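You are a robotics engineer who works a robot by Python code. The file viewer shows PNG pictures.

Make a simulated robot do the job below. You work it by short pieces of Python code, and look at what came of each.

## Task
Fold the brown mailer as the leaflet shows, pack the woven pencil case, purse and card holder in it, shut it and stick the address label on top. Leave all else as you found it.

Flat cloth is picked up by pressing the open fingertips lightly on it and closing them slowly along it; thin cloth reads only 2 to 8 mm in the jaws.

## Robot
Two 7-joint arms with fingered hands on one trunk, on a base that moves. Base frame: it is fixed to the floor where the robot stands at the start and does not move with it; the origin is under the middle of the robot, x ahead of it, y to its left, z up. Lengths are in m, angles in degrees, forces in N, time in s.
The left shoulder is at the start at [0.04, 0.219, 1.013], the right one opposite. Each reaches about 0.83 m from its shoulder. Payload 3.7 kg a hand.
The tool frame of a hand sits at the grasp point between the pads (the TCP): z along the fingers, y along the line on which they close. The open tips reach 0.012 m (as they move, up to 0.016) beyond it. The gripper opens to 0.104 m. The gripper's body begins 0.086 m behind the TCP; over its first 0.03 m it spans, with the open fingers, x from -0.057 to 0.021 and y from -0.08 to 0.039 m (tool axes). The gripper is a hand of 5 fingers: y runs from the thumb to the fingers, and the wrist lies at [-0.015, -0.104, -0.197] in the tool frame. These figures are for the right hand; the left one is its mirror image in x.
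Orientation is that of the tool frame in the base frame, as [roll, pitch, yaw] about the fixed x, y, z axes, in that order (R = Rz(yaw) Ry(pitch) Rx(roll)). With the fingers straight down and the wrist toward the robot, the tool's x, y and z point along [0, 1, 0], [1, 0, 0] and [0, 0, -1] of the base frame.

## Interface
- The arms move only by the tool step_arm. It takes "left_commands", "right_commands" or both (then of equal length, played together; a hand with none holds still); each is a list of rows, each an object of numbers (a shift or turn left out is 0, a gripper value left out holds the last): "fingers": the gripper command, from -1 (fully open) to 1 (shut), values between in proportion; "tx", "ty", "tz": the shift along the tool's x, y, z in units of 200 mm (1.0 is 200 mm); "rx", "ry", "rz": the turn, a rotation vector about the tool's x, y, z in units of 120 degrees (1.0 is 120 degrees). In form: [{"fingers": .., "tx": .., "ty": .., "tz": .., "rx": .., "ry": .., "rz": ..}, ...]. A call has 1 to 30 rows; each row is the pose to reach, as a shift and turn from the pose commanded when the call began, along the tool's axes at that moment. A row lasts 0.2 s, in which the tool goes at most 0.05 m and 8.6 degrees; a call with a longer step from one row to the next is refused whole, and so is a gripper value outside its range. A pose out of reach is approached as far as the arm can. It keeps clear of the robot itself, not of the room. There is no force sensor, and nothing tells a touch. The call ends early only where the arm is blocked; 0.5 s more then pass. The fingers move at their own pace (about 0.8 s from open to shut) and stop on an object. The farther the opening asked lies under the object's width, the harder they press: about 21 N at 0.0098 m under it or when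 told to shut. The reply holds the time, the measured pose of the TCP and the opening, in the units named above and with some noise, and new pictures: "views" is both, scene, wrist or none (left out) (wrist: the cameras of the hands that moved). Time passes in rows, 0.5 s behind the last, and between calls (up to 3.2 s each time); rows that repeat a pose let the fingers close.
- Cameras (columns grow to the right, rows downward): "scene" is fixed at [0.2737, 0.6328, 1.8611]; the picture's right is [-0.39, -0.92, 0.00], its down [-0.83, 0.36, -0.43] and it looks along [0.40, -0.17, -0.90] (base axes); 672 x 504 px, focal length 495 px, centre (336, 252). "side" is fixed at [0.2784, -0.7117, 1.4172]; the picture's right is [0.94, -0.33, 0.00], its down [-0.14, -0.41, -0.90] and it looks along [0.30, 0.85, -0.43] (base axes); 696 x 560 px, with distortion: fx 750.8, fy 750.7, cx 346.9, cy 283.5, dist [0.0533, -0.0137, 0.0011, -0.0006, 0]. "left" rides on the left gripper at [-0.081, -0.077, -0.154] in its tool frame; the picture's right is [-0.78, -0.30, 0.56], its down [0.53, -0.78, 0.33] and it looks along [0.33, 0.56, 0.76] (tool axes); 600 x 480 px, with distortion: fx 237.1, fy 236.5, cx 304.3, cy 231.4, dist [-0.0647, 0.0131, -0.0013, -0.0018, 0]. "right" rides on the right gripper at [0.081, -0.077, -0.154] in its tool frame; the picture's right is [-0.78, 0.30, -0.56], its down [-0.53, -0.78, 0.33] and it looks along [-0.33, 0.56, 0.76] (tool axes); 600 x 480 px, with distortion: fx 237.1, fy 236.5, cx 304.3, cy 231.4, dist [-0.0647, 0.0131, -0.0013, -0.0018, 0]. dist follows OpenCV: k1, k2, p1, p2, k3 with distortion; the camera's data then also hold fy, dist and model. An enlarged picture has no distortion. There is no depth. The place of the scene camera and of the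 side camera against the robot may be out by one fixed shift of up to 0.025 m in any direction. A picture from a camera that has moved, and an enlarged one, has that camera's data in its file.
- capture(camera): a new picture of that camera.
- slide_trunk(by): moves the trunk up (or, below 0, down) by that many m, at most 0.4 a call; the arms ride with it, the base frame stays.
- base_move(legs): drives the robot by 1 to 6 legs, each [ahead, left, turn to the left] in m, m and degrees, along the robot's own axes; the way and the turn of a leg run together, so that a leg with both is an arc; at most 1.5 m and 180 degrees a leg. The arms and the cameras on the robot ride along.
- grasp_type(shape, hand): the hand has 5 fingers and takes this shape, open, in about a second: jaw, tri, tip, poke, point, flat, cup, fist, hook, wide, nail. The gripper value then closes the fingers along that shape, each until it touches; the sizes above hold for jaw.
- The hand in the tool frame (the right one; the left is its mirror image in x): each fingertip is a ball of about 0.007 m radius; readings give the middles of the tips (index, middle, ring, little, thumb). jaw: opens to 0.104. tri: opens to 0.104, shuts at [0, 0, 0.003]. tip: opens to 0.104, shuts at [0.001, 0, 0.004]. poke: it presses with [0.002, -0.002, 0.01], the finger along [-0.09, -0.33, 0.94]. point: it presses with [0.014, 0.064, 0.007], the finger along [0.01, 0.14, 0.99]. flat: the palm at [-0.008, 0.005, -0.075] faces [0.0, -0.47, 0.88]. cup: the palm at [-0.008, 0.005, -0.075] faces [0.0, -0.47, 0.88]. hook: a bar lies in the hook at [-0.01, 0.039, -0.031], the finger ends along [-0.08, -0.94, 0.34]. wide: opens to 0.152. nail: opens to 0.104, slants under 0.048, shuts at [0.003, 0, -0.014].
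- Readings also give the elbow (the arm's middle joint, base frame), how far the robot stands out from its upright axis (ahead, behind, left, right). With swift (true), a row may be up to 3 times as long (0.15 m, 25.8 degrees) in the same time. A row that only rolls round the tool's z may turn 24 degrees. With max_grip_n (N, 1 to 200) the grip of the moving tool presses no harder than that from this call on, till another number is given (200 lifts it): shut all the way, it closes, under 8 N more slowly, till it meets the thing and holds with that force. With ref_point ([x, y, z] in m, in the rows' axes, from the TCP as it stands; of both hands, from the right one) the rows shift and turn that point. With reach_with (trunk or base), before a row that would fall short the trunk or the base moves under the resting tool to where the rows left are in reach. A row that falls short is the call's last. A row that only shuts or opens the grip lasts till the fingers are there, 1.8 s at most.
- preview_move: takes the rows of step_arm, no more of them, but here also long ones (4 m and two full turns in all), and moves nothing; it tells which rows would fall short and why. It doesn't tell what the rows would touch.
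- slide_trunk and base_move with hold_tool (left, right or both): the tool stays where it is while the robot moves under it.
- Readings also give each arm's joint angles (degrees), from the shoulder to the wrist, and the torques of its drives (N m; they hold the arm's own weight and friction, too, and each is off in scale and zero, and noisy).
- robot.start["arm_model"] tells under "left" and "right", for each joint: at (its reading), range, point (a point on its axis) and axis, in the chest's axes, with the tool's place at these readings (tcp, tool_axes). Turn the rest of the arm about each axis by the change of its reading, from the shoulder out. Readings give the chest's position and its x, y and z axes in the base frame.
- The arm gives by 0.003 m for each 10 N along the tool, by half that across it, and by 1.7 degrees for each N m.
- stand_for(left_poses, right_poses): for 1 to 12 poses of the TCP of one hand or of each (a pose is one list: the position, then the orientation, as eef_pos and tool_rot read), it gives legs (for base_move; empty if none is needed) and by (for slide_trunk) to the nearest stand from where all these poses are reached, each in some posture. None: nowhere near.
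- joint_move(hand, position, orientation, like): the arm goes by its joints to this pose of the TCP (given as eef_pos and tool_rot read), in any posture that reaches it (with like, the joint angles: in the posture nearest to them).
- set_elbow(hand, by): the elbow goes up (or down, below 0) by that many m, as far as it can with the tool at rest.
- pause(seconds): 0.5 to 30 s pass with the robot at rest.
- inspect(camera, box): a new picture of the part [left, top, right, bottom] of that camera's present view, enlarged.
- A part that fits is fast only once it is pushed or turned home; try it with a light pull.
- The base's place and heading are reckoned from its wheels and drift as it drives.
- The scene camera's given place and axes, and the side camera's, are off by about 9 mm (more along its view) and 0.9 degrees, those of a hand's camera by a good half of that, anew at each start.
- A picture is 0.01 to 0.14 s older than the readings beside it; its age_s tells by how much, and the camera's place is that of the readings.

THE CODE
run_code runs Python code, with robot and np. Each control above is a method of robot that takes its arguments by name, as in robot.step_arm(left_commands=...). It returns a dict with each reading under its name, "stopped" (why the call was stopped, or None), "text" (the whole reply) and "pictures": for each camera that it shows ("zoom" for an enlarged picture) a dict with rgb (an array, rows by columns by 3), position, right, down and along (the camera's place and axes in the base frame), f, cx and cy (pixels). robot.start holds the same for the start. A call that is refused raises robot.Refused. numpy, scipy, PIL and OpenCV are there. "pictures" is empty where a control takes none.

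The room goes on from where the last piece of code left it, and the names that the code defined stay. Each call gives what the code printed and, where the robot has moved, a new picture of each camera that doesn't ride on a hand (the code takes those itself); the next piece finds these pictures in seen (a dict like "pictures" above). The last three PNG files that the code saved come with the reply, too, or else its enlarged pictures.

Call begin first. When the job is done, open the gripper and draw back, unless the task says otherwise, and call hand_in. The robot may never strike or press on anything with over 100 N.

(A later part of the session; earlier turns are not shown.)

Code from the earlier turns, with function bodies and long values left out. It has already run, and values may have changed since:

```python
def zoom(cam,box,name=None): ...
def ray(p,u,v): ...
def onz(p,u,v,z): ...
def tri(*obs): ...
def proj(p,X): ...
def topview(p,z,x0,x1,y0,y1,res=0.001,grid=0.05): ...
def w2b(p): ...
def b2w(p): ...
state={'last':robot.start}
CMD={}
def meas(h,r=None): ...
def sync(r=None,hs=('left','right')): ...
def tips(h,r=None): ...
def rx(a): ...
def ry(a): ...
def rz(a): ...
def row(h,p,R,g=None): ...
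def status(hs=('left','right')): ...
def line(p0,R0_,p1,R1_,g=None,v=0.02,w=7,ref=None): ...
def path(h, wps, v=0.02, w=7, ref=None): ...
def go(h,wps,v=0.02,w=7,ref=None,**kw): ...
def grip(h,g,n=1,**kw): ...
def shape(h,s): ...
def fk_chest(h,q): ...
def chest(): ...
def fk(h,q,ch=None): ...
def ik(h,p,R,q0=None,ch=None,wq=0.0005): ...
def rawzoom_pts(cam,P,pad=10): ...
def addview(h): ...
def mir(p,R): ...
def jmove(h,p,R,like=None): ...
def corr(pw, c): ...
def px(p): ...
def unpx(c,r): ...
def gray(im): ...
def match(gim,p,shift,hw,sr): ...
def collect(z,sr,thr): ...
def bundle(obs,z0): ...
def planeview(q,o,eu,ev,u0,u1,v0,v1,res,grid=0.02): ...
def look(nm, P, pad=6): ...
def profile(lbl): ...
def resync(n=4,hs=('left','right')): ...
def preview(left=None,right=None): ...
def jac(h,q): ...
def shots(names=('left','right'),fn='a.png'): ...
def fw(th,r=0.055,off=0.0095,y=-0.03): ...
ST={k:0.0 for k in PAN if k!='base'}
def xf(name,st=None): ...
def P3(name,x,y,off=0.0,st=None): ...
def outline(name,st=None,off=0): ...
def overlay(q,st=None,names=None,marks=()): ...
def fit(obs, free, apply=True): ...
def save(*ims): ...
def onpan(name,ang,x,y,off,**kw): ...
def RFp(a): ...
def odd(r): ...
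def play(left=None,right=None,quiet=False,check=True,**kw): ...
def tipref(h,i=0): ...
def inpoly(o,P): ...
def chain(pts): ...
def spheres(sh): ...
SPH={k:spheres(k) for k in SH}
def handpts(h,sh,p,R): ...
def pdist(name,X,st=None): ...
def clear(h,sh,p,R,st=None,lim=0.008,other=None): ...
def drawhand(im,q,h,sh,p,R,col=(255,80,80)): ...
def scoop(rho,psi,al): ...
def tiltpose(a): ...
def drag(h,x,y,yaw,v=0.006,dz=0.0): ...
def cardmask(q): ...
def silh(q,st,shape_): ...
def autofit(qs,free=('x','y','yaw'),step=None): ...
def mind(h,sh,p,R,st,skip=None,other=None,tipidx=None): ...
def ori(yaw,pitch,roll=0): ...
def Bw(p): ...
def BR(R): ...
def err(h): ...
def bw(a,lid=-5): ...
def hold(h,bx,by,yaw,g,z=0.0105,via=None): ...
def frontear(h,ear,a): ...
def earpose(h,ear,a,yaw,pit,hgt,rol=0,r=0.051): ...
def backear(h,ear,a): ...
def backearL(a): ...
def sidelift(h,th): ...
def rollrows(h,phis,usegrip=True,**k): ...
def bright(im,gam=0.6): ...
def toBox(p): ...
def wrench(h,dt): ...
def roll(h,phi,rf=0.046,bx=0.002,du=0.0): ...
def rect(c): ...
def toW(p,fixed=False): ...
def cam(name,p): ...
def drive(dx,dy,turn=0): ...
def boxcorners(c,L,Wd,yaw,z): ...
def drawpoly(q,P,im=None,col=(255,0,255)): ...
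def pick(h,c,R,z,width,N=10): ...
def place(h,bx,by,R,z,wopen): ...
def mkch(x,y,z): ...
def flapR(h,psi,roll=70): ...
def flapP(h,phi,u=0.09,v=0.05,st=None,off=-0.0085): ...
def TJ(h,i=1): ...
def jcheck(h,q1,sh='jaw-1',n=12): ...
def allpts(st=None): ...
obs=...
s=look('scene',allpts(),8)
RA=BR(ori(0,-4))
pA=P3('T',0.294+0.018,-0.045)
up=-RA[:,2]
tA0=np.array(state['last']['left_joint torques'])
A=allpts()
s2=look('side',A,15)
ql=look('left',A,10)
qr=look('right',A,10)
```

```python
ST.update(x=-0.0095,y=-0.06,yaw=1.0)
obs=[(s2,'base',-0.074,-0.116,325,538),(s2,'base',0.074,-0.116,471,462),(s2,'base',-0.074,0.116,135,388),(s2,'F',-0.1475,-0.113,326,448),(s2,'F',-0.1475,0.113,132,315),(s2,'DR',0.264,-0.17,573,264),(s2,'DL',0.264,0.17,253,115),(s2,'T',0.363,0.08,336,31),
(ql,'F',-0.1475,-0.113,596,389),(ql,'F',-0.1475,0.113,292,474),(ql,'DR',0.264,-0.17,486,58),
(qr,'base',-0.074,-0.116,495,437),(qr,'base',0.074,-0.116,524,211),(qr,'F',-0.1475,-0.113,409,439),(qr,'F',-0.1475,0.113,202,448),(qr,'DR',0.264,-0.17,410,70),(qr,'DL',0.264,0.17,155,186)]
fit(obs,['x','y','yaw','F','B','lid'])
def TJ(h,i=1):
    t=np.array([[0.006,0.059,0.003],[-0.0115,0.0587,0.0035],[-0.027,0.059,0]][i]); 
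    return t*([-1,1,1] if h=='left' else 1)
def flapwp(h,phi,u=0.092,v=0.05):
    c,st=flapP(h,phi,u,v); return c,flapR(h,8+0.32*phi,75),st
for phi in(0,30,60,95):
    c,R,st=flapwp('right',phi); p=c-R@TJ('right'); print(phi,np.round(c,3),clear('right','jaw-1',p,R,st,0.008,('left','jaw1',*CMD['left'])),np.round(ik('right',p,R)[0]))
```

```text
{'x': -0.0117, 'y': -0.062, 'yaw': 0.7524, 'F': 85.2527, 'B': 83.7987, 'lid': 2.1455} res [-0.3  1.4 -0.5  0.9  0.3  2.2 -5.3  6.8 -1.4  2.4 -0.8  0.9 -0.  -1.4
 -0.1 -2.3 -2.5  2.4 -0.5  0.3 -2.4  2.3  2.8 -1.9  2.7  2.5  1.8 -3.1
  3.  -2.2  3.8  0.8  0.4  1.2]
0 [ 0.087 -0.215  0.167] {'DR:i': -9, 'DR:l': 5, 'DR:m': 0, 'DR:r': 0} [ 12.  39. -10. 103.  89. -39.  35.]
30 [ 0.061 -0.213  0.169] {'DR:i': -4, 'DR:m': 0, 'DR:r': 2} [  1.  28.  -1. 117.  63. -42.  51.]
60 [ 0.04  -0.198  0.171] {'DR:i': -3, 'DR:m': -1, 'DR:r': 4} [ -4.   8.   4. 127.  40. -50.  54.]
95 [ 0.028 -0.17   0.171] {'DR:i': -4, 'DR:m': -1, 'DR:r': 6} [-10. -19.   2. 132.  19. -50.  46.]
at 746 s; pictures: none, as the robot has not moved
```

```python
S,lab=SPH['jaw-1']; print(np.round(S[lab=='i'][:,1:3],3).tolist()); print(np.round(S[lab=='m'][:,1:3],3).tolist())
Sm=S[lab=='m'].copy(); Sm[:,0]+=0.0175+np.linspace(0.004,0,len(Sm))
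keep=lab!='i'; SPH['jaw-1']=(np.vstack([S[keep],Sm]),np.r_[lab[keep],np.array(['i']*len(Sm))])
c,R,st=flapwp('right',0); nb=BR(np.eye(3))
go('right',[(c+nb@[0.012,-0.07,0.02],R),(c+nb@[0.012,-0.02,0],R),(c+nb@[0.006,0,0],R)],v=0.015,ref=TJ('right'))
print(clear('right','jaw-1',*CMD['right']))
s2=look('side',allpts(),25); qr=cam('right',robot.capture(camera='right')['pictures']['right']); ql=cam('left',robot.capture(camera='left')['pictures']['left'])
save(overlay(s2),qr['rgb'],ql['rgb'])
```

```text
[[0.033, -0.078], [0.035, -0.072], [0.037, -0.066], [0.039, -0.06], [0.041, -0.053], [0.043, -0.047], [0.045, -0.041], [0.047, -0.035], [0.047, -0.035], [0.049, -0.029], [0.051, -0.023], [0.054, -0.017], [0.056, -0.011], [0.056, -0.011], [0.057, -0.006], [0.058, -0.002], [0.059, 0.003]]
[[0.036, -0.082], [0.04, -0.077], [0.043, -0.071], [0.047, -0.066], [0.05, -0.06], [0.054, -0.055], [0.058, -0.05], [0.061, -0.044], [0.065, -0.039], [0.065, -0.039], [0.065, -0.032], [0.065, -0.025], [0.065, -0.018], [0.065, -0.011], [0.065, -0.011], [0.063, -0.006], [0.061, -0.001], [0.059, 0.004]]
right W [ 0.0351 -0.2071  0.1795] err mm [0.  0.5 0.2] deg 0.3 w 0.0955 q [14.5, 44.3, -16.6, 101.8, 94.6, -33.2, 33.2] elb [-0.37 -0.47  0.17]
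{'DR:i': 5, 'DR:m': 6, 'DR:r': 6}
at 753 s; pictures: scene, side, a.png, b.png, c.png
```

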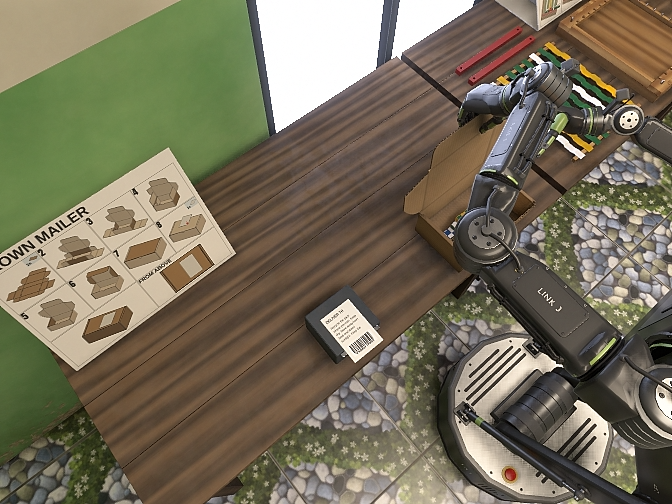

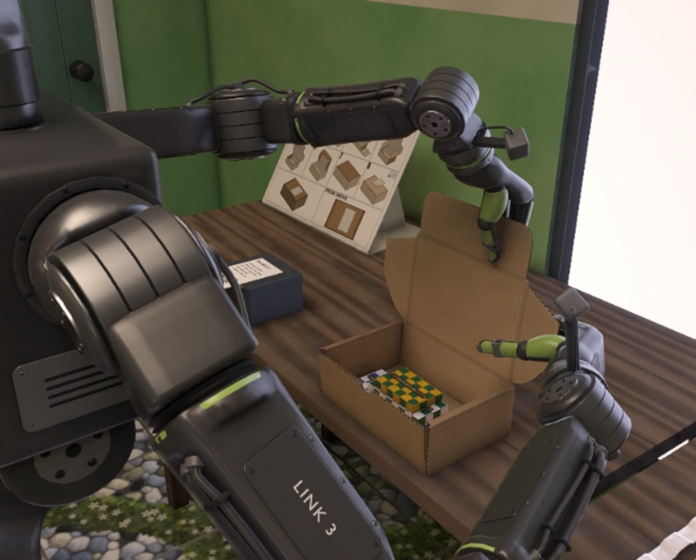

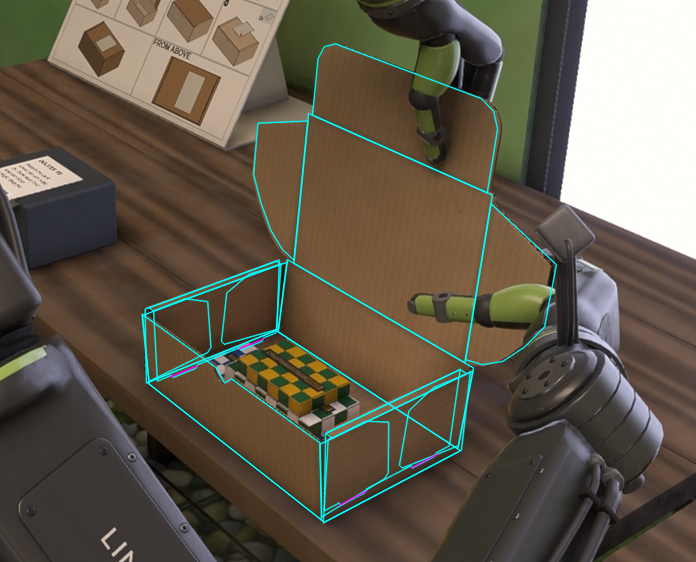

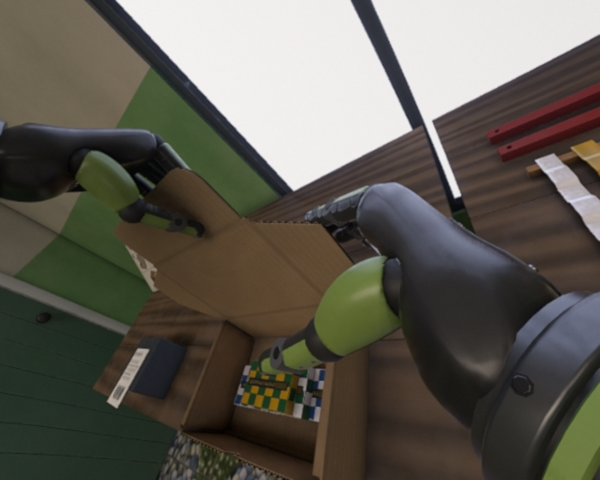

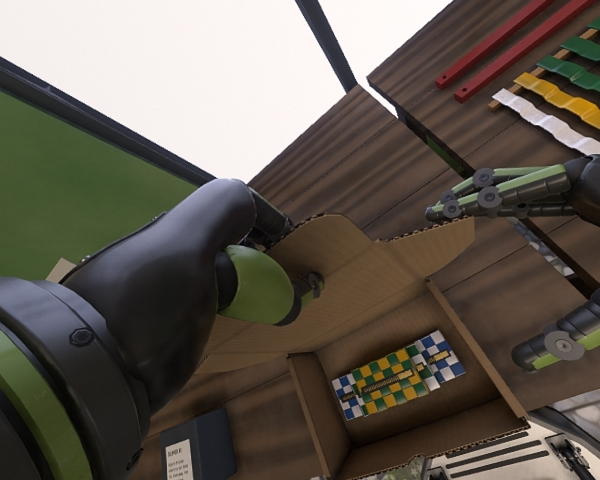

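```python
def flapgo(h,phis,u=0.092,v=0.05,**kw):
    go(h,[flapwp(h,f,u,v)[:2] for f in phis],v=0.006,ref=TJ(h),**kw)
tB0=np.array(state['last']['right_joint torques'])
flapgo('right',range(0,51,10))
print(np.round(wrench('right',np.array(state['last']['right_joint torques'])-tB0),2),np.round(wrench('left',np.array(state['last']['left_joint torques'])-tA0),2))
print(state['last']['right_fingertips'])
st=dict(ST,DR=50)
s2=look('side',allpts(),25); qr=cam('right',robot.capture(camera='right')['pictures']['right']); ql=look('left',allpts(st),10)
save(overlay(s2,st),overlay(qr,st),overlay(ql,st))
```

```text
right W [-0.0082 -0.1814  0.1812] err mm [-0.  -0.3 -1. ] deg 0.1 w 0.0956 q [-2.4, 32.1, -7.6, 123.3, 41.3, -34.1, 73.8] elb [-0.44 -0.42  0.13]
[-9.52  6.62 -5.99  0.86 -2.   -3.02] [ 3.39 -1.59 -4.77  0.47  0.69  0.14]
[[0.0054, 0.0596, 0.0023], [-0.0118, 0.0588, 0.0051], [-0.0266, 0.059, 0.0001], [-0.0435, 0.0561, -0.0186], [-0.0002, -0.0585, 0.0021]]
at 759 s; pictures: scene, side, a.png, b.png, c.png
```

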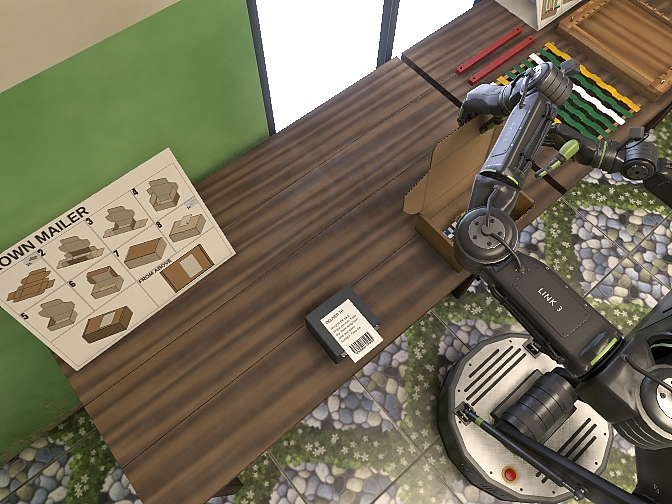

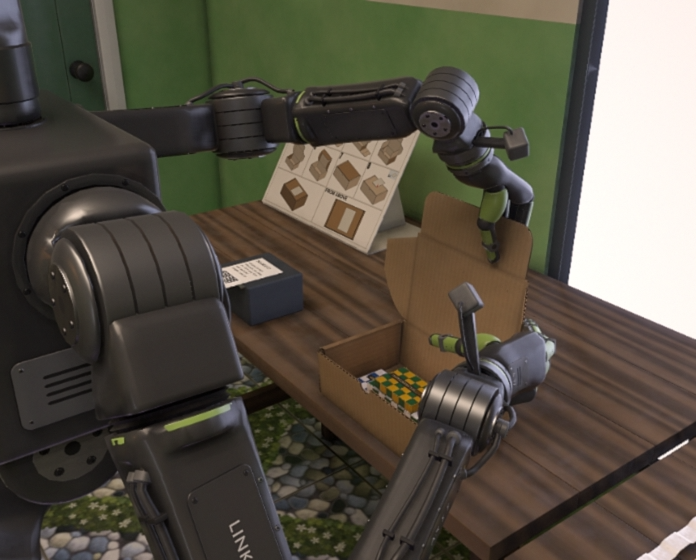

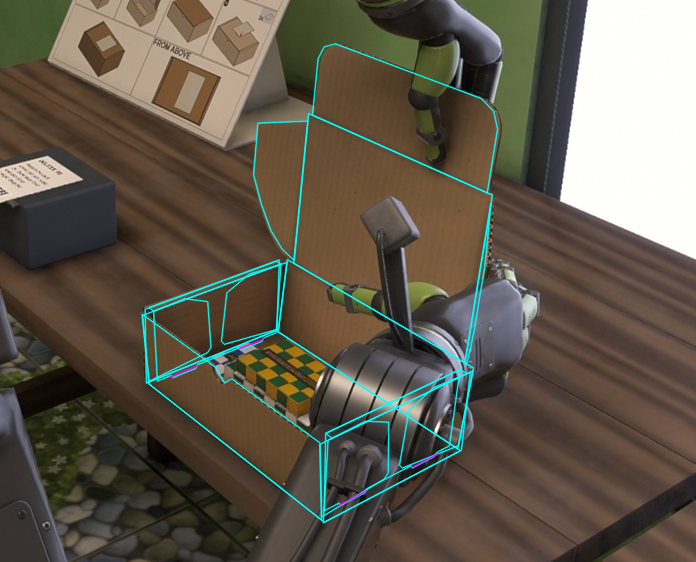

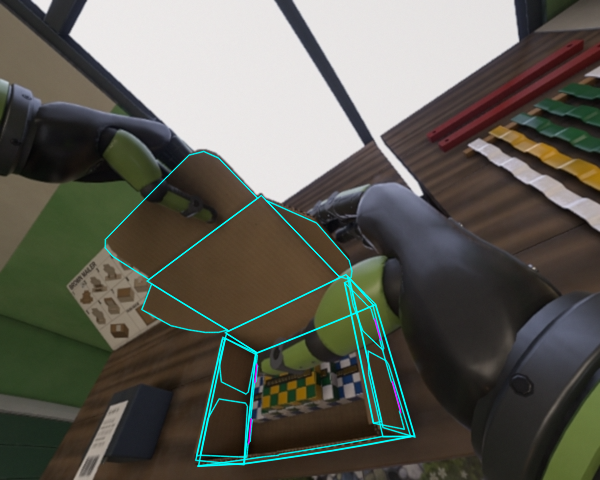

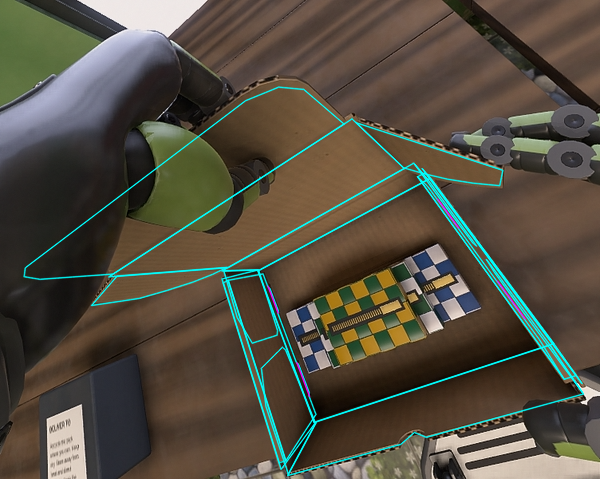

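```python
flapgo('right',[60,70,80,90,97])
print(state['last']['right_fingertips'])
st=dict(ST,DR=97)
qr=look('right',allpts(st),10); ql=look('left',allpts(st),10)
save(overlay(qr,st),overlay(ql,st))
```

```text
right W [-0.0173 -0.1325  0.184 ] err mm [ 1.3 -0.7  0.5] deg 0.2 w 0.0953 q [-6.9, 9.3, -13.8, 131.1, 0.3, -44.2, 88.2] elb [-0.47 -0.31  0.08]
[[0.0051, 0.0501, 0.0052], [-0.0118, 0.0588, 0.0051], [-0.0266, 0.059, 0.0001], [-0.0435, 0.0561, -0.0186], [-0.0002, -0.0585, 0.0021]]
at 764 s; pictures: scene, side, a.png, b.png
```

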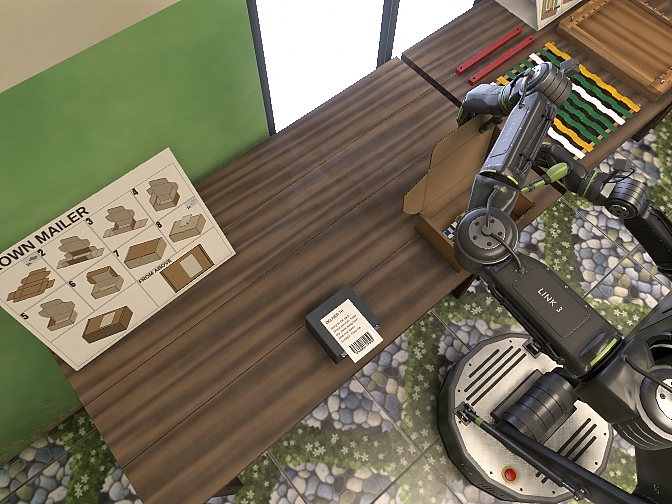

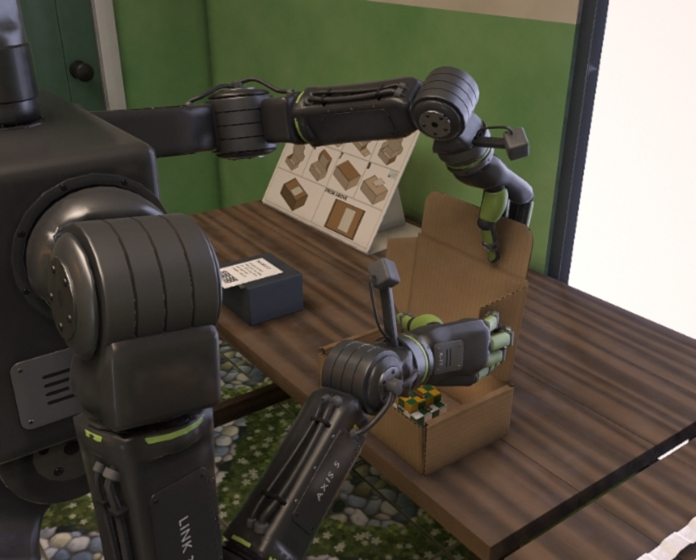

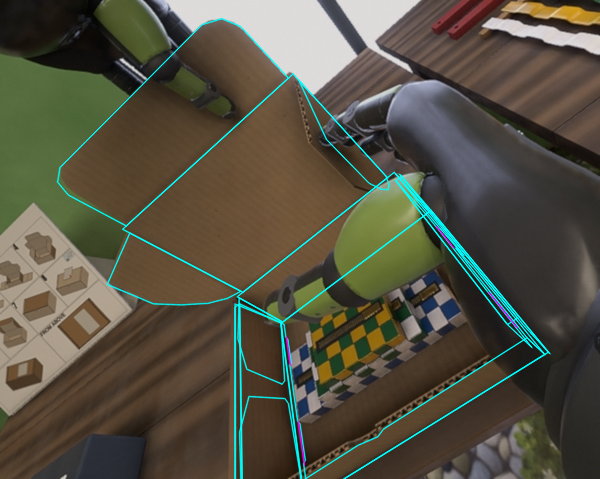

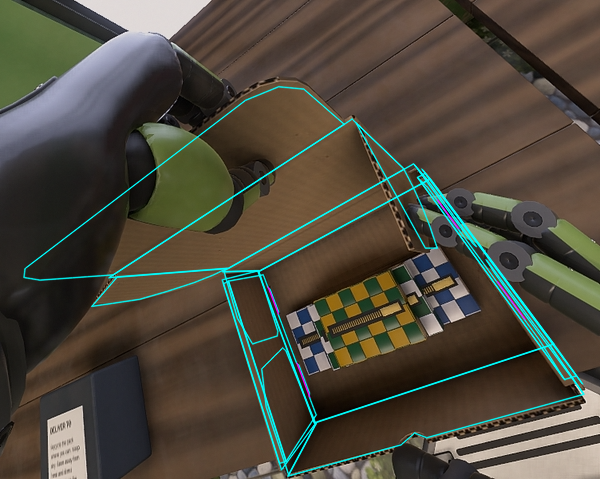

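```python
st=fit([(ql,'DR',0.264,-0.17,412,250),(qr,'DR',0.264,-0.17,315,145)],['DR'],apply=False)
flapgo('right',[85,70,55,45])
c,R,_=flapwp('right',45); nb=BR(np.eye(3))
go('right',[(c+nb@[0.0,-0.06,0.01],R)],v=0.015,ref=TJ('right'))
print(state['last']['right_fingertips'])
st=dict(ST,DR=70)
s2=look('side',allpts(),25);qr=look('right',allpts(st),10); ql=look('left',allpts(st),10)
save(overlay(s2,st),overlay(qr,st),overlay(ql,st))
```

```text
{'DR': 102.5114} res [-1.4  1.2  2.7 -0. ]
right W [-0.0054 -0.1846  0.1815] err mm [-0.1  0.6 -0.5] deg 0.4 w 0.0967 q [0.6, 42.1, -14.2, 121.4, 40.4, -26.5, 83.0] elb [-0.43 -0.46  0.16]
right W [-0.004  -0.2449  0.1918] err mm [ 0.4  0.4 -0.2] deg 0.3 w 0.0967 q [-2.1, 57.5, -12.6, 118.5, 54.7, -15.5, 80.9] elb [-0.43 -0.52  0.22]
[[0.0056, 0.0564, 0.0036], [-0.0118, 0.0588, 0.0051], [-0.0266, 0.059, 0.0001], [-0.0435, 0.0561, -0.0186], [-0.0002, -0.0585, 0.0021]]
at 773 s; pictures: scene, side, a.png, b.png, c.png
```

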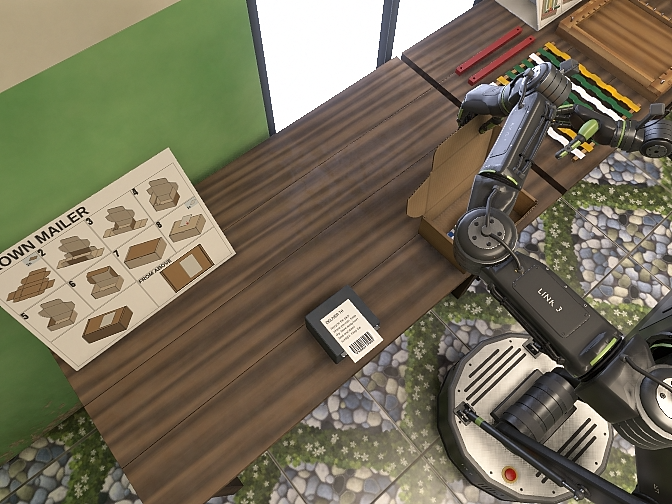

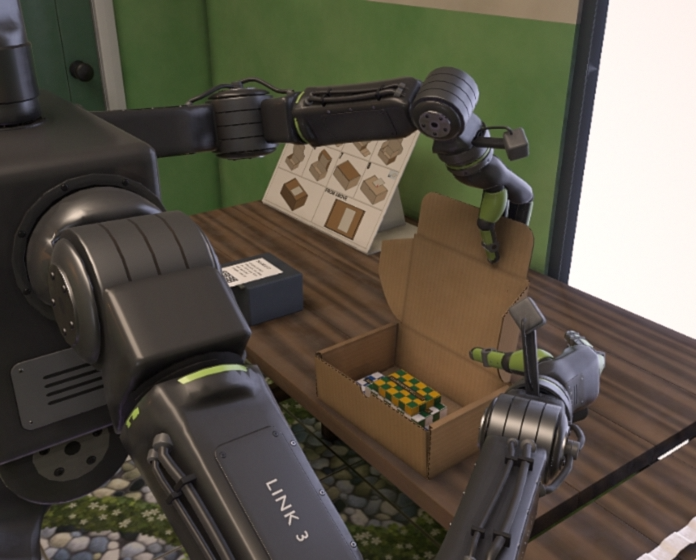

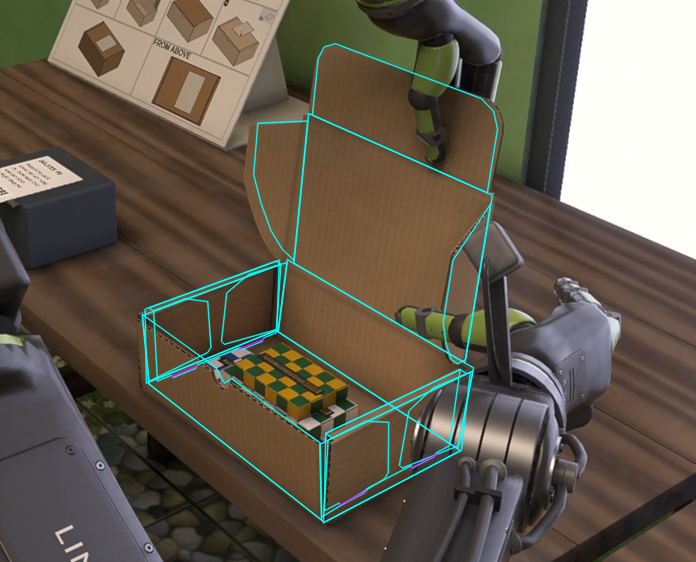

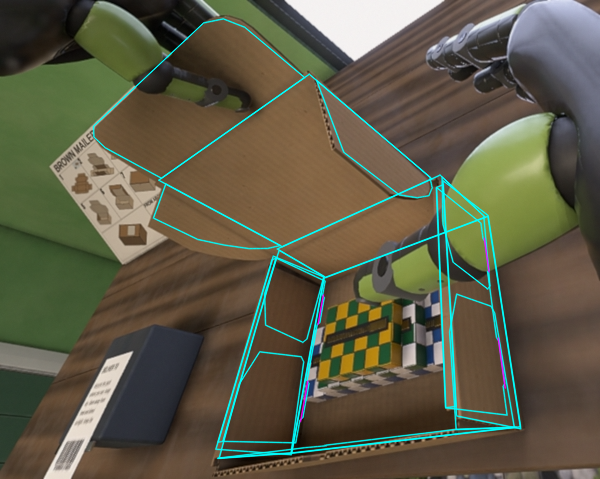

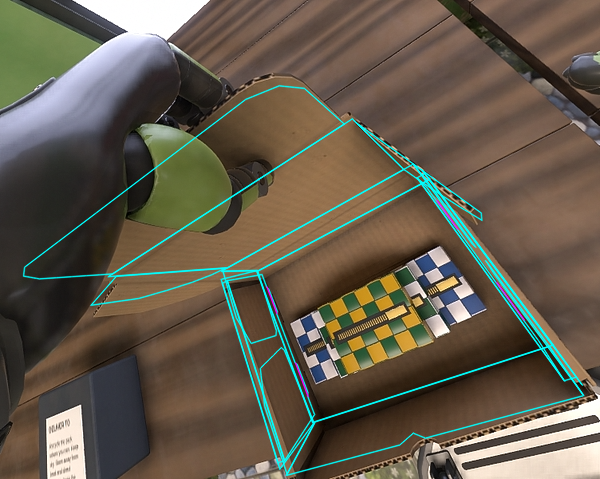

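```python
ST['DR']=70
go('left',[(pA,RA)],v=0.003,quiet=True)
grip('left',1-0.02/0.052,quiet=True); grip('left',1-0.045/0.052,quiet=True,max_grip_n=200)
go('left',[(pA+up*0.03,RA)],v=0.01,quiet=True)
go('left',[(pA+up*0.095,RA),([0.04,0.05,0.335],RA),([0.02,0.2,0.30],ori(0,0,-25),-1),([0.0,0.26,0.23],ori(15,0,-70))],v=0.025)
p0,R0_=CMD['right']
go('right',[(p0+[0,-0.06,0.05],R0_),([0.03,-0.30,0.33],ori(0,0,25),1-0.045/0.052)],v=0.025)
A=allpts()
s2=look('side',A,20); ql=look('left',A,20); s=look('scene',A,15)
save(overlay(s2),overlay(ql),overlay(s))
```

```text
left W [-0.0002  0.2568  0.2291] err mm [-0.2 -3.2 -0.9] deg 0.3 w 0.0969 q [16.7, 84.3, -34.2, 107.1, 164.2, -15.0, -11.1] elb [-0.42  0.5   0.36]
Traceback (most recent call last):
  File "code127", line 7, in <module>
    go('right',[(p0+[0,-0.06,0.05],R0_),([0.03,-0.30,0.33],ori(0,0,25),1-0.045/0.052)],v=0.025)
    ~~^^^^^^^^^^^^^^^^^^^^^^^^^^^^^^^^^^^^^^^^^^^^^^^^^^^^^^^^^^^^^^^^^^^^^^^^^^^^^^^^^^^^^^^^^
  File "code8", line 78, in go
    return play(**{h:path(h,wps,v,w,ref)},**kw)
  File "code24", line 17, in play
    if 'every row is in reach' not in pv['text']: raise RuntimeError('PREVIEW rows %d-%d of %d: '%(i,j,n)+pv['text'])
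                                                  ^^^^^^^^^^^^^^^^^^^^^^^^^^^^^^^^^^^^^^^^^^^^^^^^^^^^^^^^^^^^^^^^^^^
RuntimeError: PREVIEW rows 0-12 of 12: right hand would fall short: row 5, 6, 7, 8, 9, 10, 11, 12 (row 5: the arm can't take that pose from this posture; short by 0.005 m and 3.0 degrees; another posture of the arm reaches the last pose; with reach_with the robot looks for a place from which the rows are in reach)
right fingertips at the last pose, as now bent (base frame): [[0.826, -0.094, 1.109], [0.832, -0.107, 1.101], [0.836, -0.123, 1.098], [0.841, -0.145, 1.108], [0.716, -0.132, 1.107]]
at 787 s; pictures: scene, side
```

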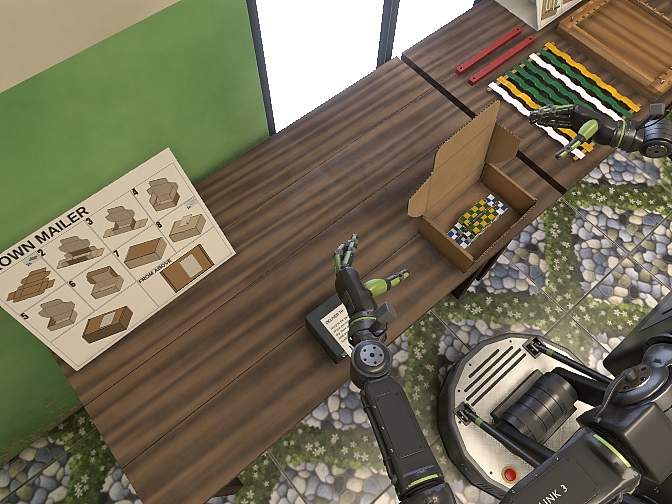

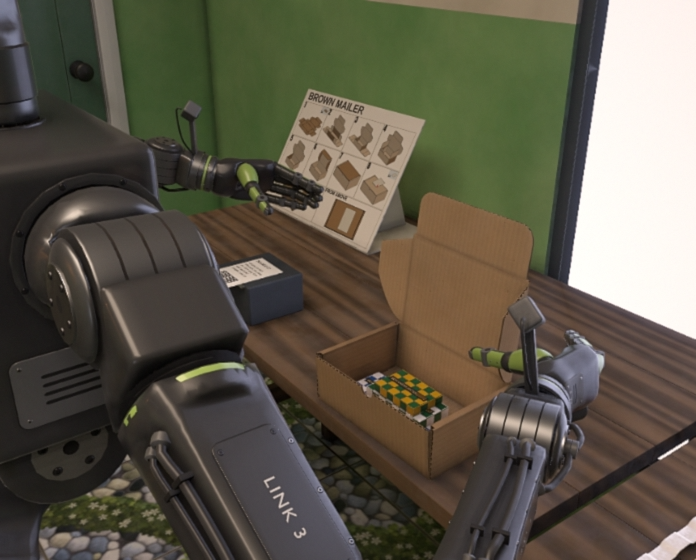

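```python
p0,R0_=CMD['right']
go('right',[(p0+[0,-0.07,0.02],R0_)],v=0.02)
pr,Rr=np.array([0.03,-0.28,0.35]),ori(0,0,10)
qR,e,a=ik('right',pr,Rr,[75,40,-60,100,65,-90,40]); print(np.round(qR),e,a); jcheck('right',qR)
pl,Rl=np.array([0.03,0.25,0.22]),ori(8,0,-75)
qL,e,a=ik('left',pl,Rl,[10,45,-15,100,95,-35,33]); print(np.round(qL),e,a); jcheck('left',qL,n=8)
```

```text
right W [-0.0059 -0.3147  0.2145] err mm [-1.5  0.5  2.5] deg 0.3 w 0.0967 q [12.2, 84.2, -37.4, 113.1, 61.4, 8.9, 93.2] elb [-0.42 -0.57  0.36]
[ 81.  53. -49. 104.  71. -92.  46.] 1.0769917110790692e-07 0.0001009618256951156
[-0.005 -0.315  0.211] 0.121 DR:t elb [-0.42 -0.57  0.35]
[ 0.014 -0.315  0.211] 0.109 DR:t elb [-0.41 -0.57  0.34]
[ 0.031 -0.313  0.214] 0.101 DR:t elb [-0.4  -0.57  0.33]
[ 0.044 -0.31   0.219] 0.095 DR:t elb [-0.39 -0.56  0.32]
[ 0.055 -0.306  0.227] 0.091 DR:t elb [-0.37 -0.56  0.32]
[ 0.062 -0.3    0.237] 0.089 DR:t elb [-0.35 -0.55  0.32]
[ 0.066 -0.294  0.249] 0.091 DR:t elb [-0.33 -0.54  0.32]
[ 0.066 -0.289  0.265] 0.098 DR:t elb [-0.31 -0.54  0.32]
[ 0.062 -0.284  0.282] 0.109 DR:t elb [-0.3  -0.53  0.33]
[ 0.055 -0.28   0.303] 0.119 T:i elb [-0.28 -0.52  0.34]
[ 0.044 -0.279  0.325] 0.12 T:i elb [-0.26 -0.51  0.36]
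[ 0.03 -0.28  0.35] 0.126 T:i elb [-0.24 -0.5   0.38]
[ 11.  50.   1.  93. 110. -49.  21.] 2.1015009894268827e-07 0.00045335662692052133
[0.    0.256 0.228] 0.108 disp:l elb [-0.42  0.5   0.36]
[0.005 0.241 0.24 ] 0.122 disp:l elb [-0.41  0.49  0.34]
[0.008 0.231 0.248] 0.13 DL:m elb [-0.41  0.48  0.31]
[0.012 0.226 0.252] 0.125 DL:m elb [-0.4   0.48  0.29]
[0.016 0.226 0.251] 0.124 DL:m elb [-0.4   0.47  0.26]
[0.02  0.23  0.246] 0.125 DL:m elb [-0.39  0.45  0.24]
[0.025 0.239 0.235] 0.123 disp:l elb [-0.39  0.44  0.22]
[0.03 0.25 0.22] 0.105 disp:l elb [-0.39  0.42  0.2 ]
at 790 s; pictures: scene, side
```

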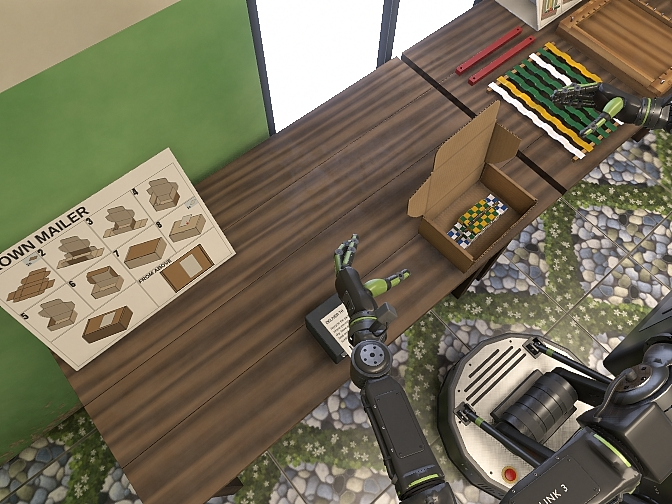

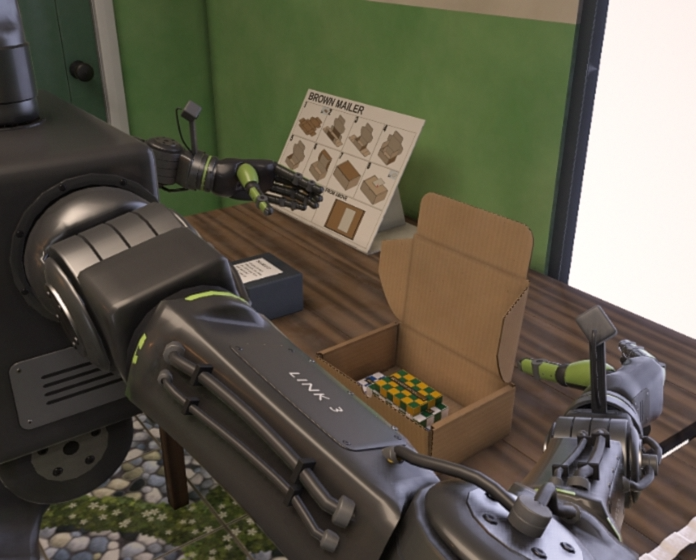

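```python
A=allpts()
s2=look('side',A,20); s=look('scene',A,15)
jmove('right',pr,Rr,like=qR); jmove('left',pl,Rl,like=qL)
ql=look('left',A,25)
save(bright(s2['rgb']),bright(ql['rgb']),bright(s['rgb']))
KEY=[('base',-0.074,-0.116),('base',0.074,-0.116),('base',-0.074,0.116),('base',0.074,0.116),('F',-0.1475,-0.113),('F',-0.1475,0.113),('DR',0.264,-0.17),('DL',0.264,0.17),('lid',0.294,-0.104),('lid',0.294,0.104),('T',0.363,-0.08),('T',0.363,0.08)]
def keys(qs,st=None):
    for nm,q in qs: print(nm,[(i,)+tuple(int(x) for x in np.round(proj(q,P3(*k,0,st))[0])) for i,k in enumerate(KEY)])
keys([('side',s2),('left',ql),('scene',s)])
```

```text
right W [ 0.03   -0.2802  0.3495] err mm [-0.  -0.2 -0.5] deg 0.2 w 0.0967 q [80.6, 53.2, -48.1, 104.1, 71.2, -92.2, 46.0] elb [-0.24 -0.5   0.38]
left W [0.0304 0.2495 0.22  ] err mm [ 0.4 -0.5 -0. ] deg 0.1 w 0.0969 q [13.3, 60.4, -12.1, 93.5, 126.0, -38.5, 13.8] elb [-0.39  0.46  0.24]
side [(0, 353, 529), (1, 493, 455), (2, 171, 385), (3, 303, 332), (4, 348, 447), (5, 165, 315), (6, 485, 259), (7, 285, 118), (8, 526, 192), (9, 337, 108), (10, 515, 93), (11, 364, 36)]
left [(0, 310, 362), (1, 254, 221), (2, 165, 416), (3, 123, 219), (4, 375, 357), (5, 242, 415), (6, 426, 201), (7, 224, 101), (8, 401, 130), (9, 304, 94), (10, 459, 88), (11, 396, 47)]
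scene [(0, 472, 328), (1, 362, 232), (2, 311, 467), (3, 201, 360), (4, 503, 296), (5, 338, 438), (6, 469, 136), (7, 177, 279), (8, 406, 86), (9, 238, 214), (10, 408, 41), (11, 271, 143)]
at 799 s; pictures: scene, side, a.png, b.png, c.png
```

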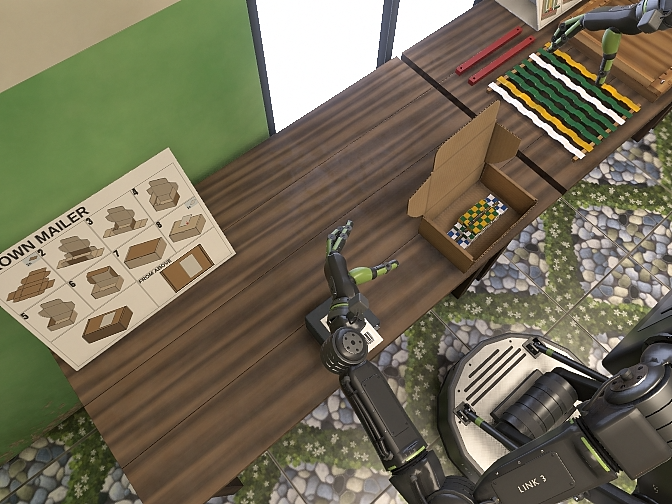

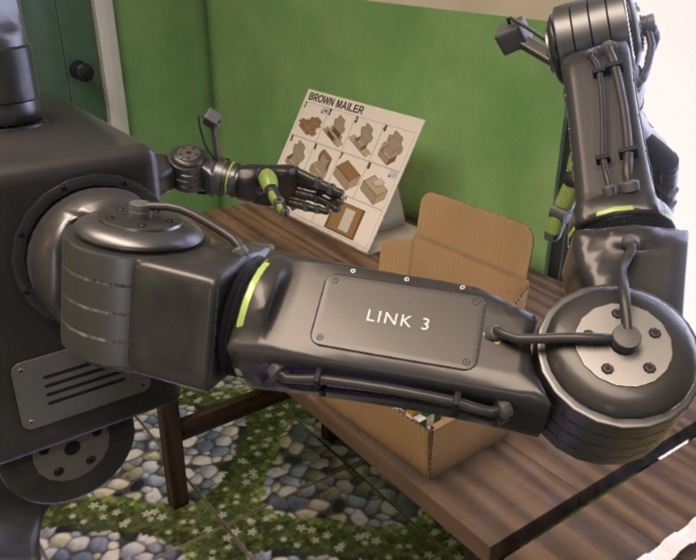

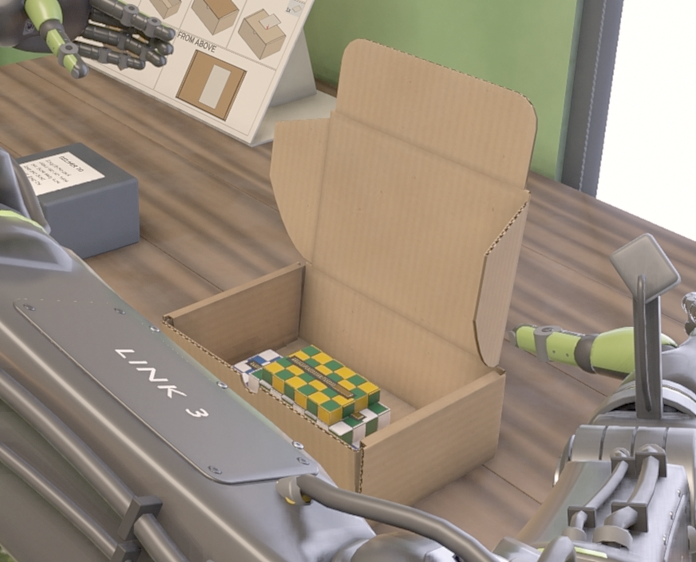

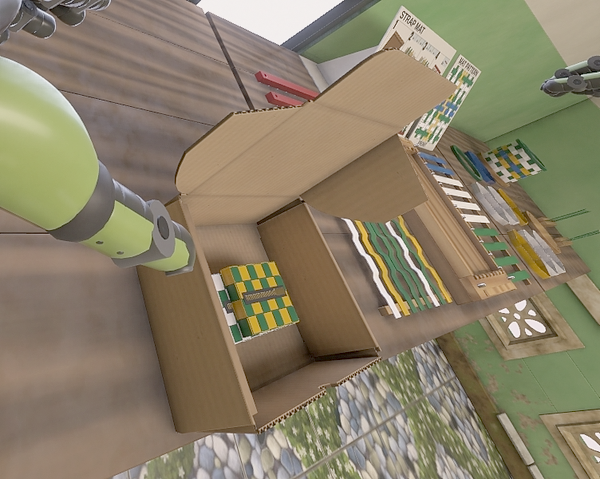

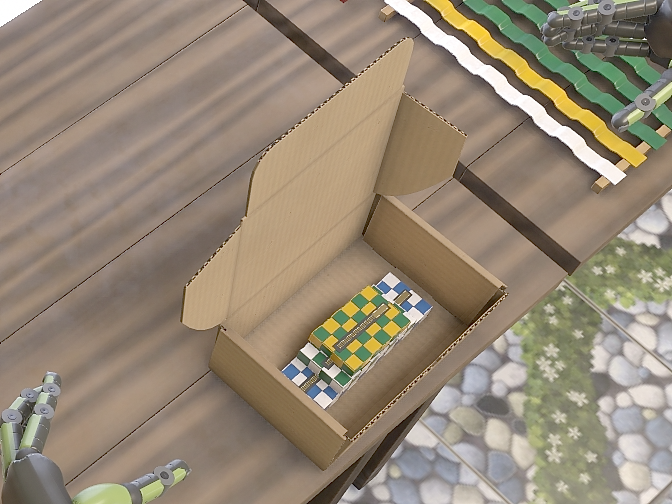

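```python
def kfit(lst,free,apply=True):
    return fit([(q,)+KEY[i]+uv for q,d in lst for i,uv in d.items()],free,apply)
kfit([(s,{2:(323,470),3:(209,366),4:(507,290),5:(348,443),6:(466,136),7:(185,287),10:(408,39)}),(s2,{1:(497,453),4:(358,447),5:(162,319),6:(486,255),7:(276,124),11:(357,39),8:(529,190)}),(ql,{2:(176,432),4:(380,358),5:(257,432),6:(427,200),7:(233,113)})],['x','y','yaw','F','B','lid','DR'])
def toppinch(h,y,yawoff):
    global RA,pA,up,tA0
    RA=BR(ori(yawoff,-4)); pA=P3('T',0.294+0.018,y); up=-RA[:,2]
    go(h,[(pA+up*0.095,RA,1-0.045/0.052)],v=0.025,quiet=True)
    go(h,[(pA+up*0.03,RA)],v=0.012,quiet=True); go(h,[(pA,RA)],v=0.008)
    for w in(0.025,0.012,0.004):
        grip(h,1-w/0.052,quiet=True,max_grip_n=20); print(state['last'][h+'_grip_width'],np.array(state['last'][h+'_fingertips'])[:,1])
    grip(h,1,n=2,quiet=True); tA0=np.array(state['last'][h+'_joint torques'])
    for d in(0.002,0.0045):
        go(h,[(pA-up*d,RA)],v=0.002,quiet=True); grip(h,1)
        print(np.round(wrench(h,np.array(state['last'][h+'_joint torques'])-tA0),2))
toppinch('right',0.045,1.0)
A=allpts(); s2=look('side',A,20); s=look('scene',A,15); ql=look('left',A,25)
save(overlay(s2),overlay(ql),overlay(s))
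```

```text
{'x': -0.0162, 'y': -0.0661, 'yaw': 3.2711, 'F': 84.8105, 'B': 83.6002, 'lid': 1.5116, 'DR': 73.4601} res [ 1.1 -0.8  0.   0.1  0.6  1.3  3.6 -2.7  0.9 -0.3  0.9  0.4 -1.9  1.5
 -2.4  1.9 -1.7  5.2 -0.7  3.1 -1.1  1.9 -0.8 -3.1  2.2 -1.3 -1.6  1.7
 -0.7 -1.6 -2.5 -2.9 -2.9 -1.5 -2.  -0.7 -2.8  1.7]
right W [ 0.0774 -0.0166  0.2384] err mm [ 0.1 -0.9 -0.1] deg 0.2 w 0.0454 q [82.4, 10.1, -69.2, 81.7, 49.8, -92.0, 59.0] elb [-0.13 -0.29  0.36]
0.026 [ 0.0183  0.0194  0.0201  0.0228 -0.0206]
0.0121 [ 0.0122  0.0114  0.0137  0.0151 -0.0077]
0.0082 [ 0.0093  0.009   0.0082  0.0088 -0.0047]
right W [ 0.0771 -0.0156  0.238 ] err mm [0.  0.1 1.5] deg 0.2 w 0.0054 q [82.3, 10.0, -69.1, 81.6, 49.6, -91.8, 59.0] elb [-0.14 -0.29  0.36]
[ 3.67  5.58 -3.18 -1.17  0.96 -0.32]
right W [ 0.0769 -0.016   0.2378] err mm [-0.1 -0.4  3.8] deg 0.4 w 0.0054 q [82.3, 10.0, -69.2, 81.7, 49.5, -91.8, 59.1] elb [-0.14 -0.29  0.36]
[-0.97  0.81 -6.71  0.    0.14  0.04]
at 818 s; pictures: scene, side, a.png, b.png, c.png
```

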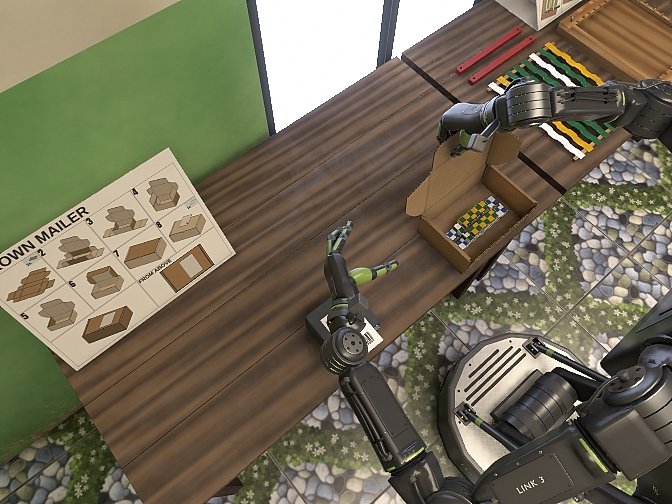

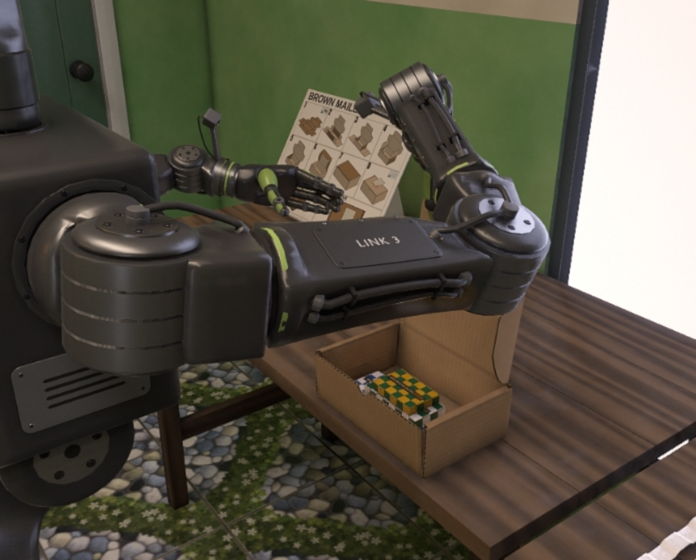

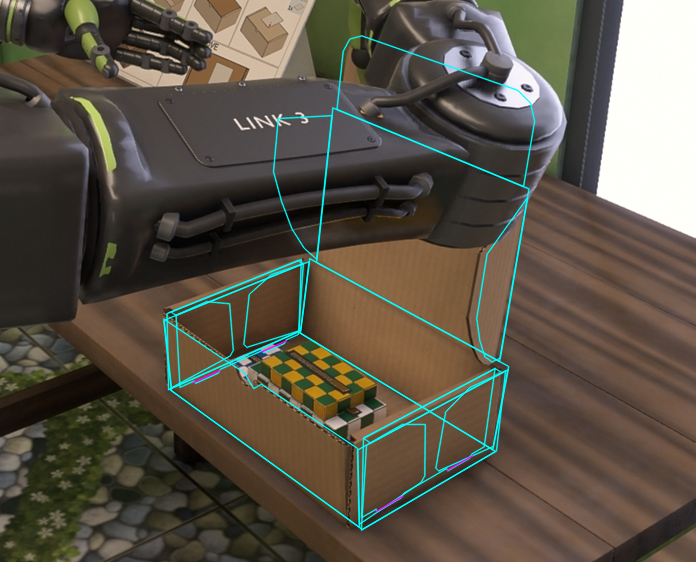

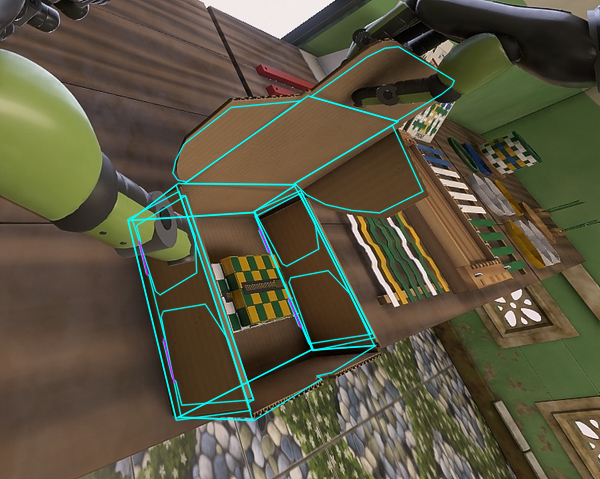

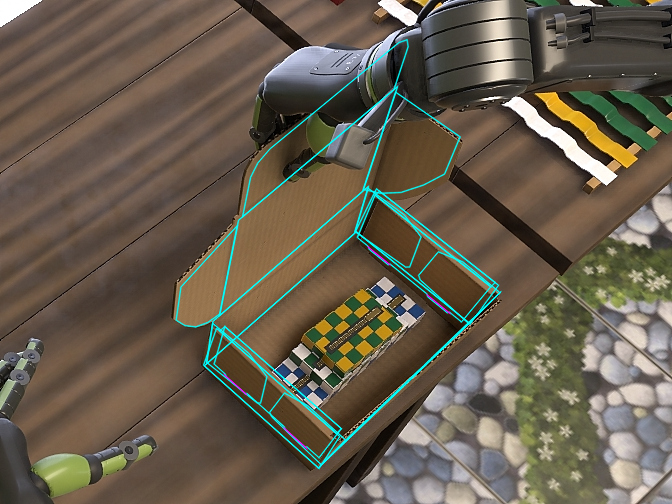

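```python
kfit([(s,{2:(313,469),3:(202,362),4:(501,298),5:(338,442),6:(462,140),7:(175,284)}),(s2,{0:(355,528),1:(495,452),4:(349,446),5:(165,312)}),(ql,{2:(174,416),4:(381,347),5:(255,417),7:(232,100)})],['x','y','yaw'])
c,R,st=flapwp('left',0); nb=BR(np.eye(3))
go('left',[(c+nb@[0.012,0.06,0.02],R),(c+nb@[0.012,0.02,0],R),(c+nb@[0.008,0,0],R)],v=0.015,ref=TJ('left'))
print(clear('left','jaw-1',*CMD['left']))
flapgo('left',range(0,61,10))
print(state['last']['left_fingertips'])
st=dict(ST,DL=60)
s=look('scene',allpts(),15); qr=look('right',allpts(st),10); ql=look('left',allpts(st),10)
save(overlay(s,st),overlay(qr,st),overlay(ql,st))
```

```text
{'x': -0.017, 'y': -0.0645, 'yaw': 1.6822} res [ 0.5 -1.4  0.5  1.1 -0.6 -2.2  2.4 -2.8  0.5  0.1  3.5 -0.7 -0.5 -0.1
 -2.5  0.4  1.1  1.  -1.3  3.5 -2.  -0.9 -5.1  2.7 -5.9 -1.5 -2.2  3. ]
left W [0.0268 0.0852 0.1788] err mm [-0.3  2.1 -0.2] deg 0.3 w 0.0969 q [26.5, 53.4, -41.9, 108.4, 70.9, -13.9, 66.1] elb [-0.35  0.43  0.22]
{'DL:i': 7, 'DL:m': 8, 'DL:r': 8}
left W [-0.0211  0.0461  0.1837] err mm [0.3 0.8 0.6] deg 0.1 w 0.0969 q [-1.8, 21.6, -17.2, 129.7, 12.0, -41.7, 90.7] elb [-0.44  0.29  0.09]
[[-0.0059, 0.0568, 0.0033], [0.011, 0.0587, 0.0038], [0.0282, 0.0602, -0.0005], [0.0422, 0.0571, -0.0185], [-0.0006, -0.0592, 0.0015]]
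at 828 s; pictures: scene, side, a.png, b.png, c.png
```

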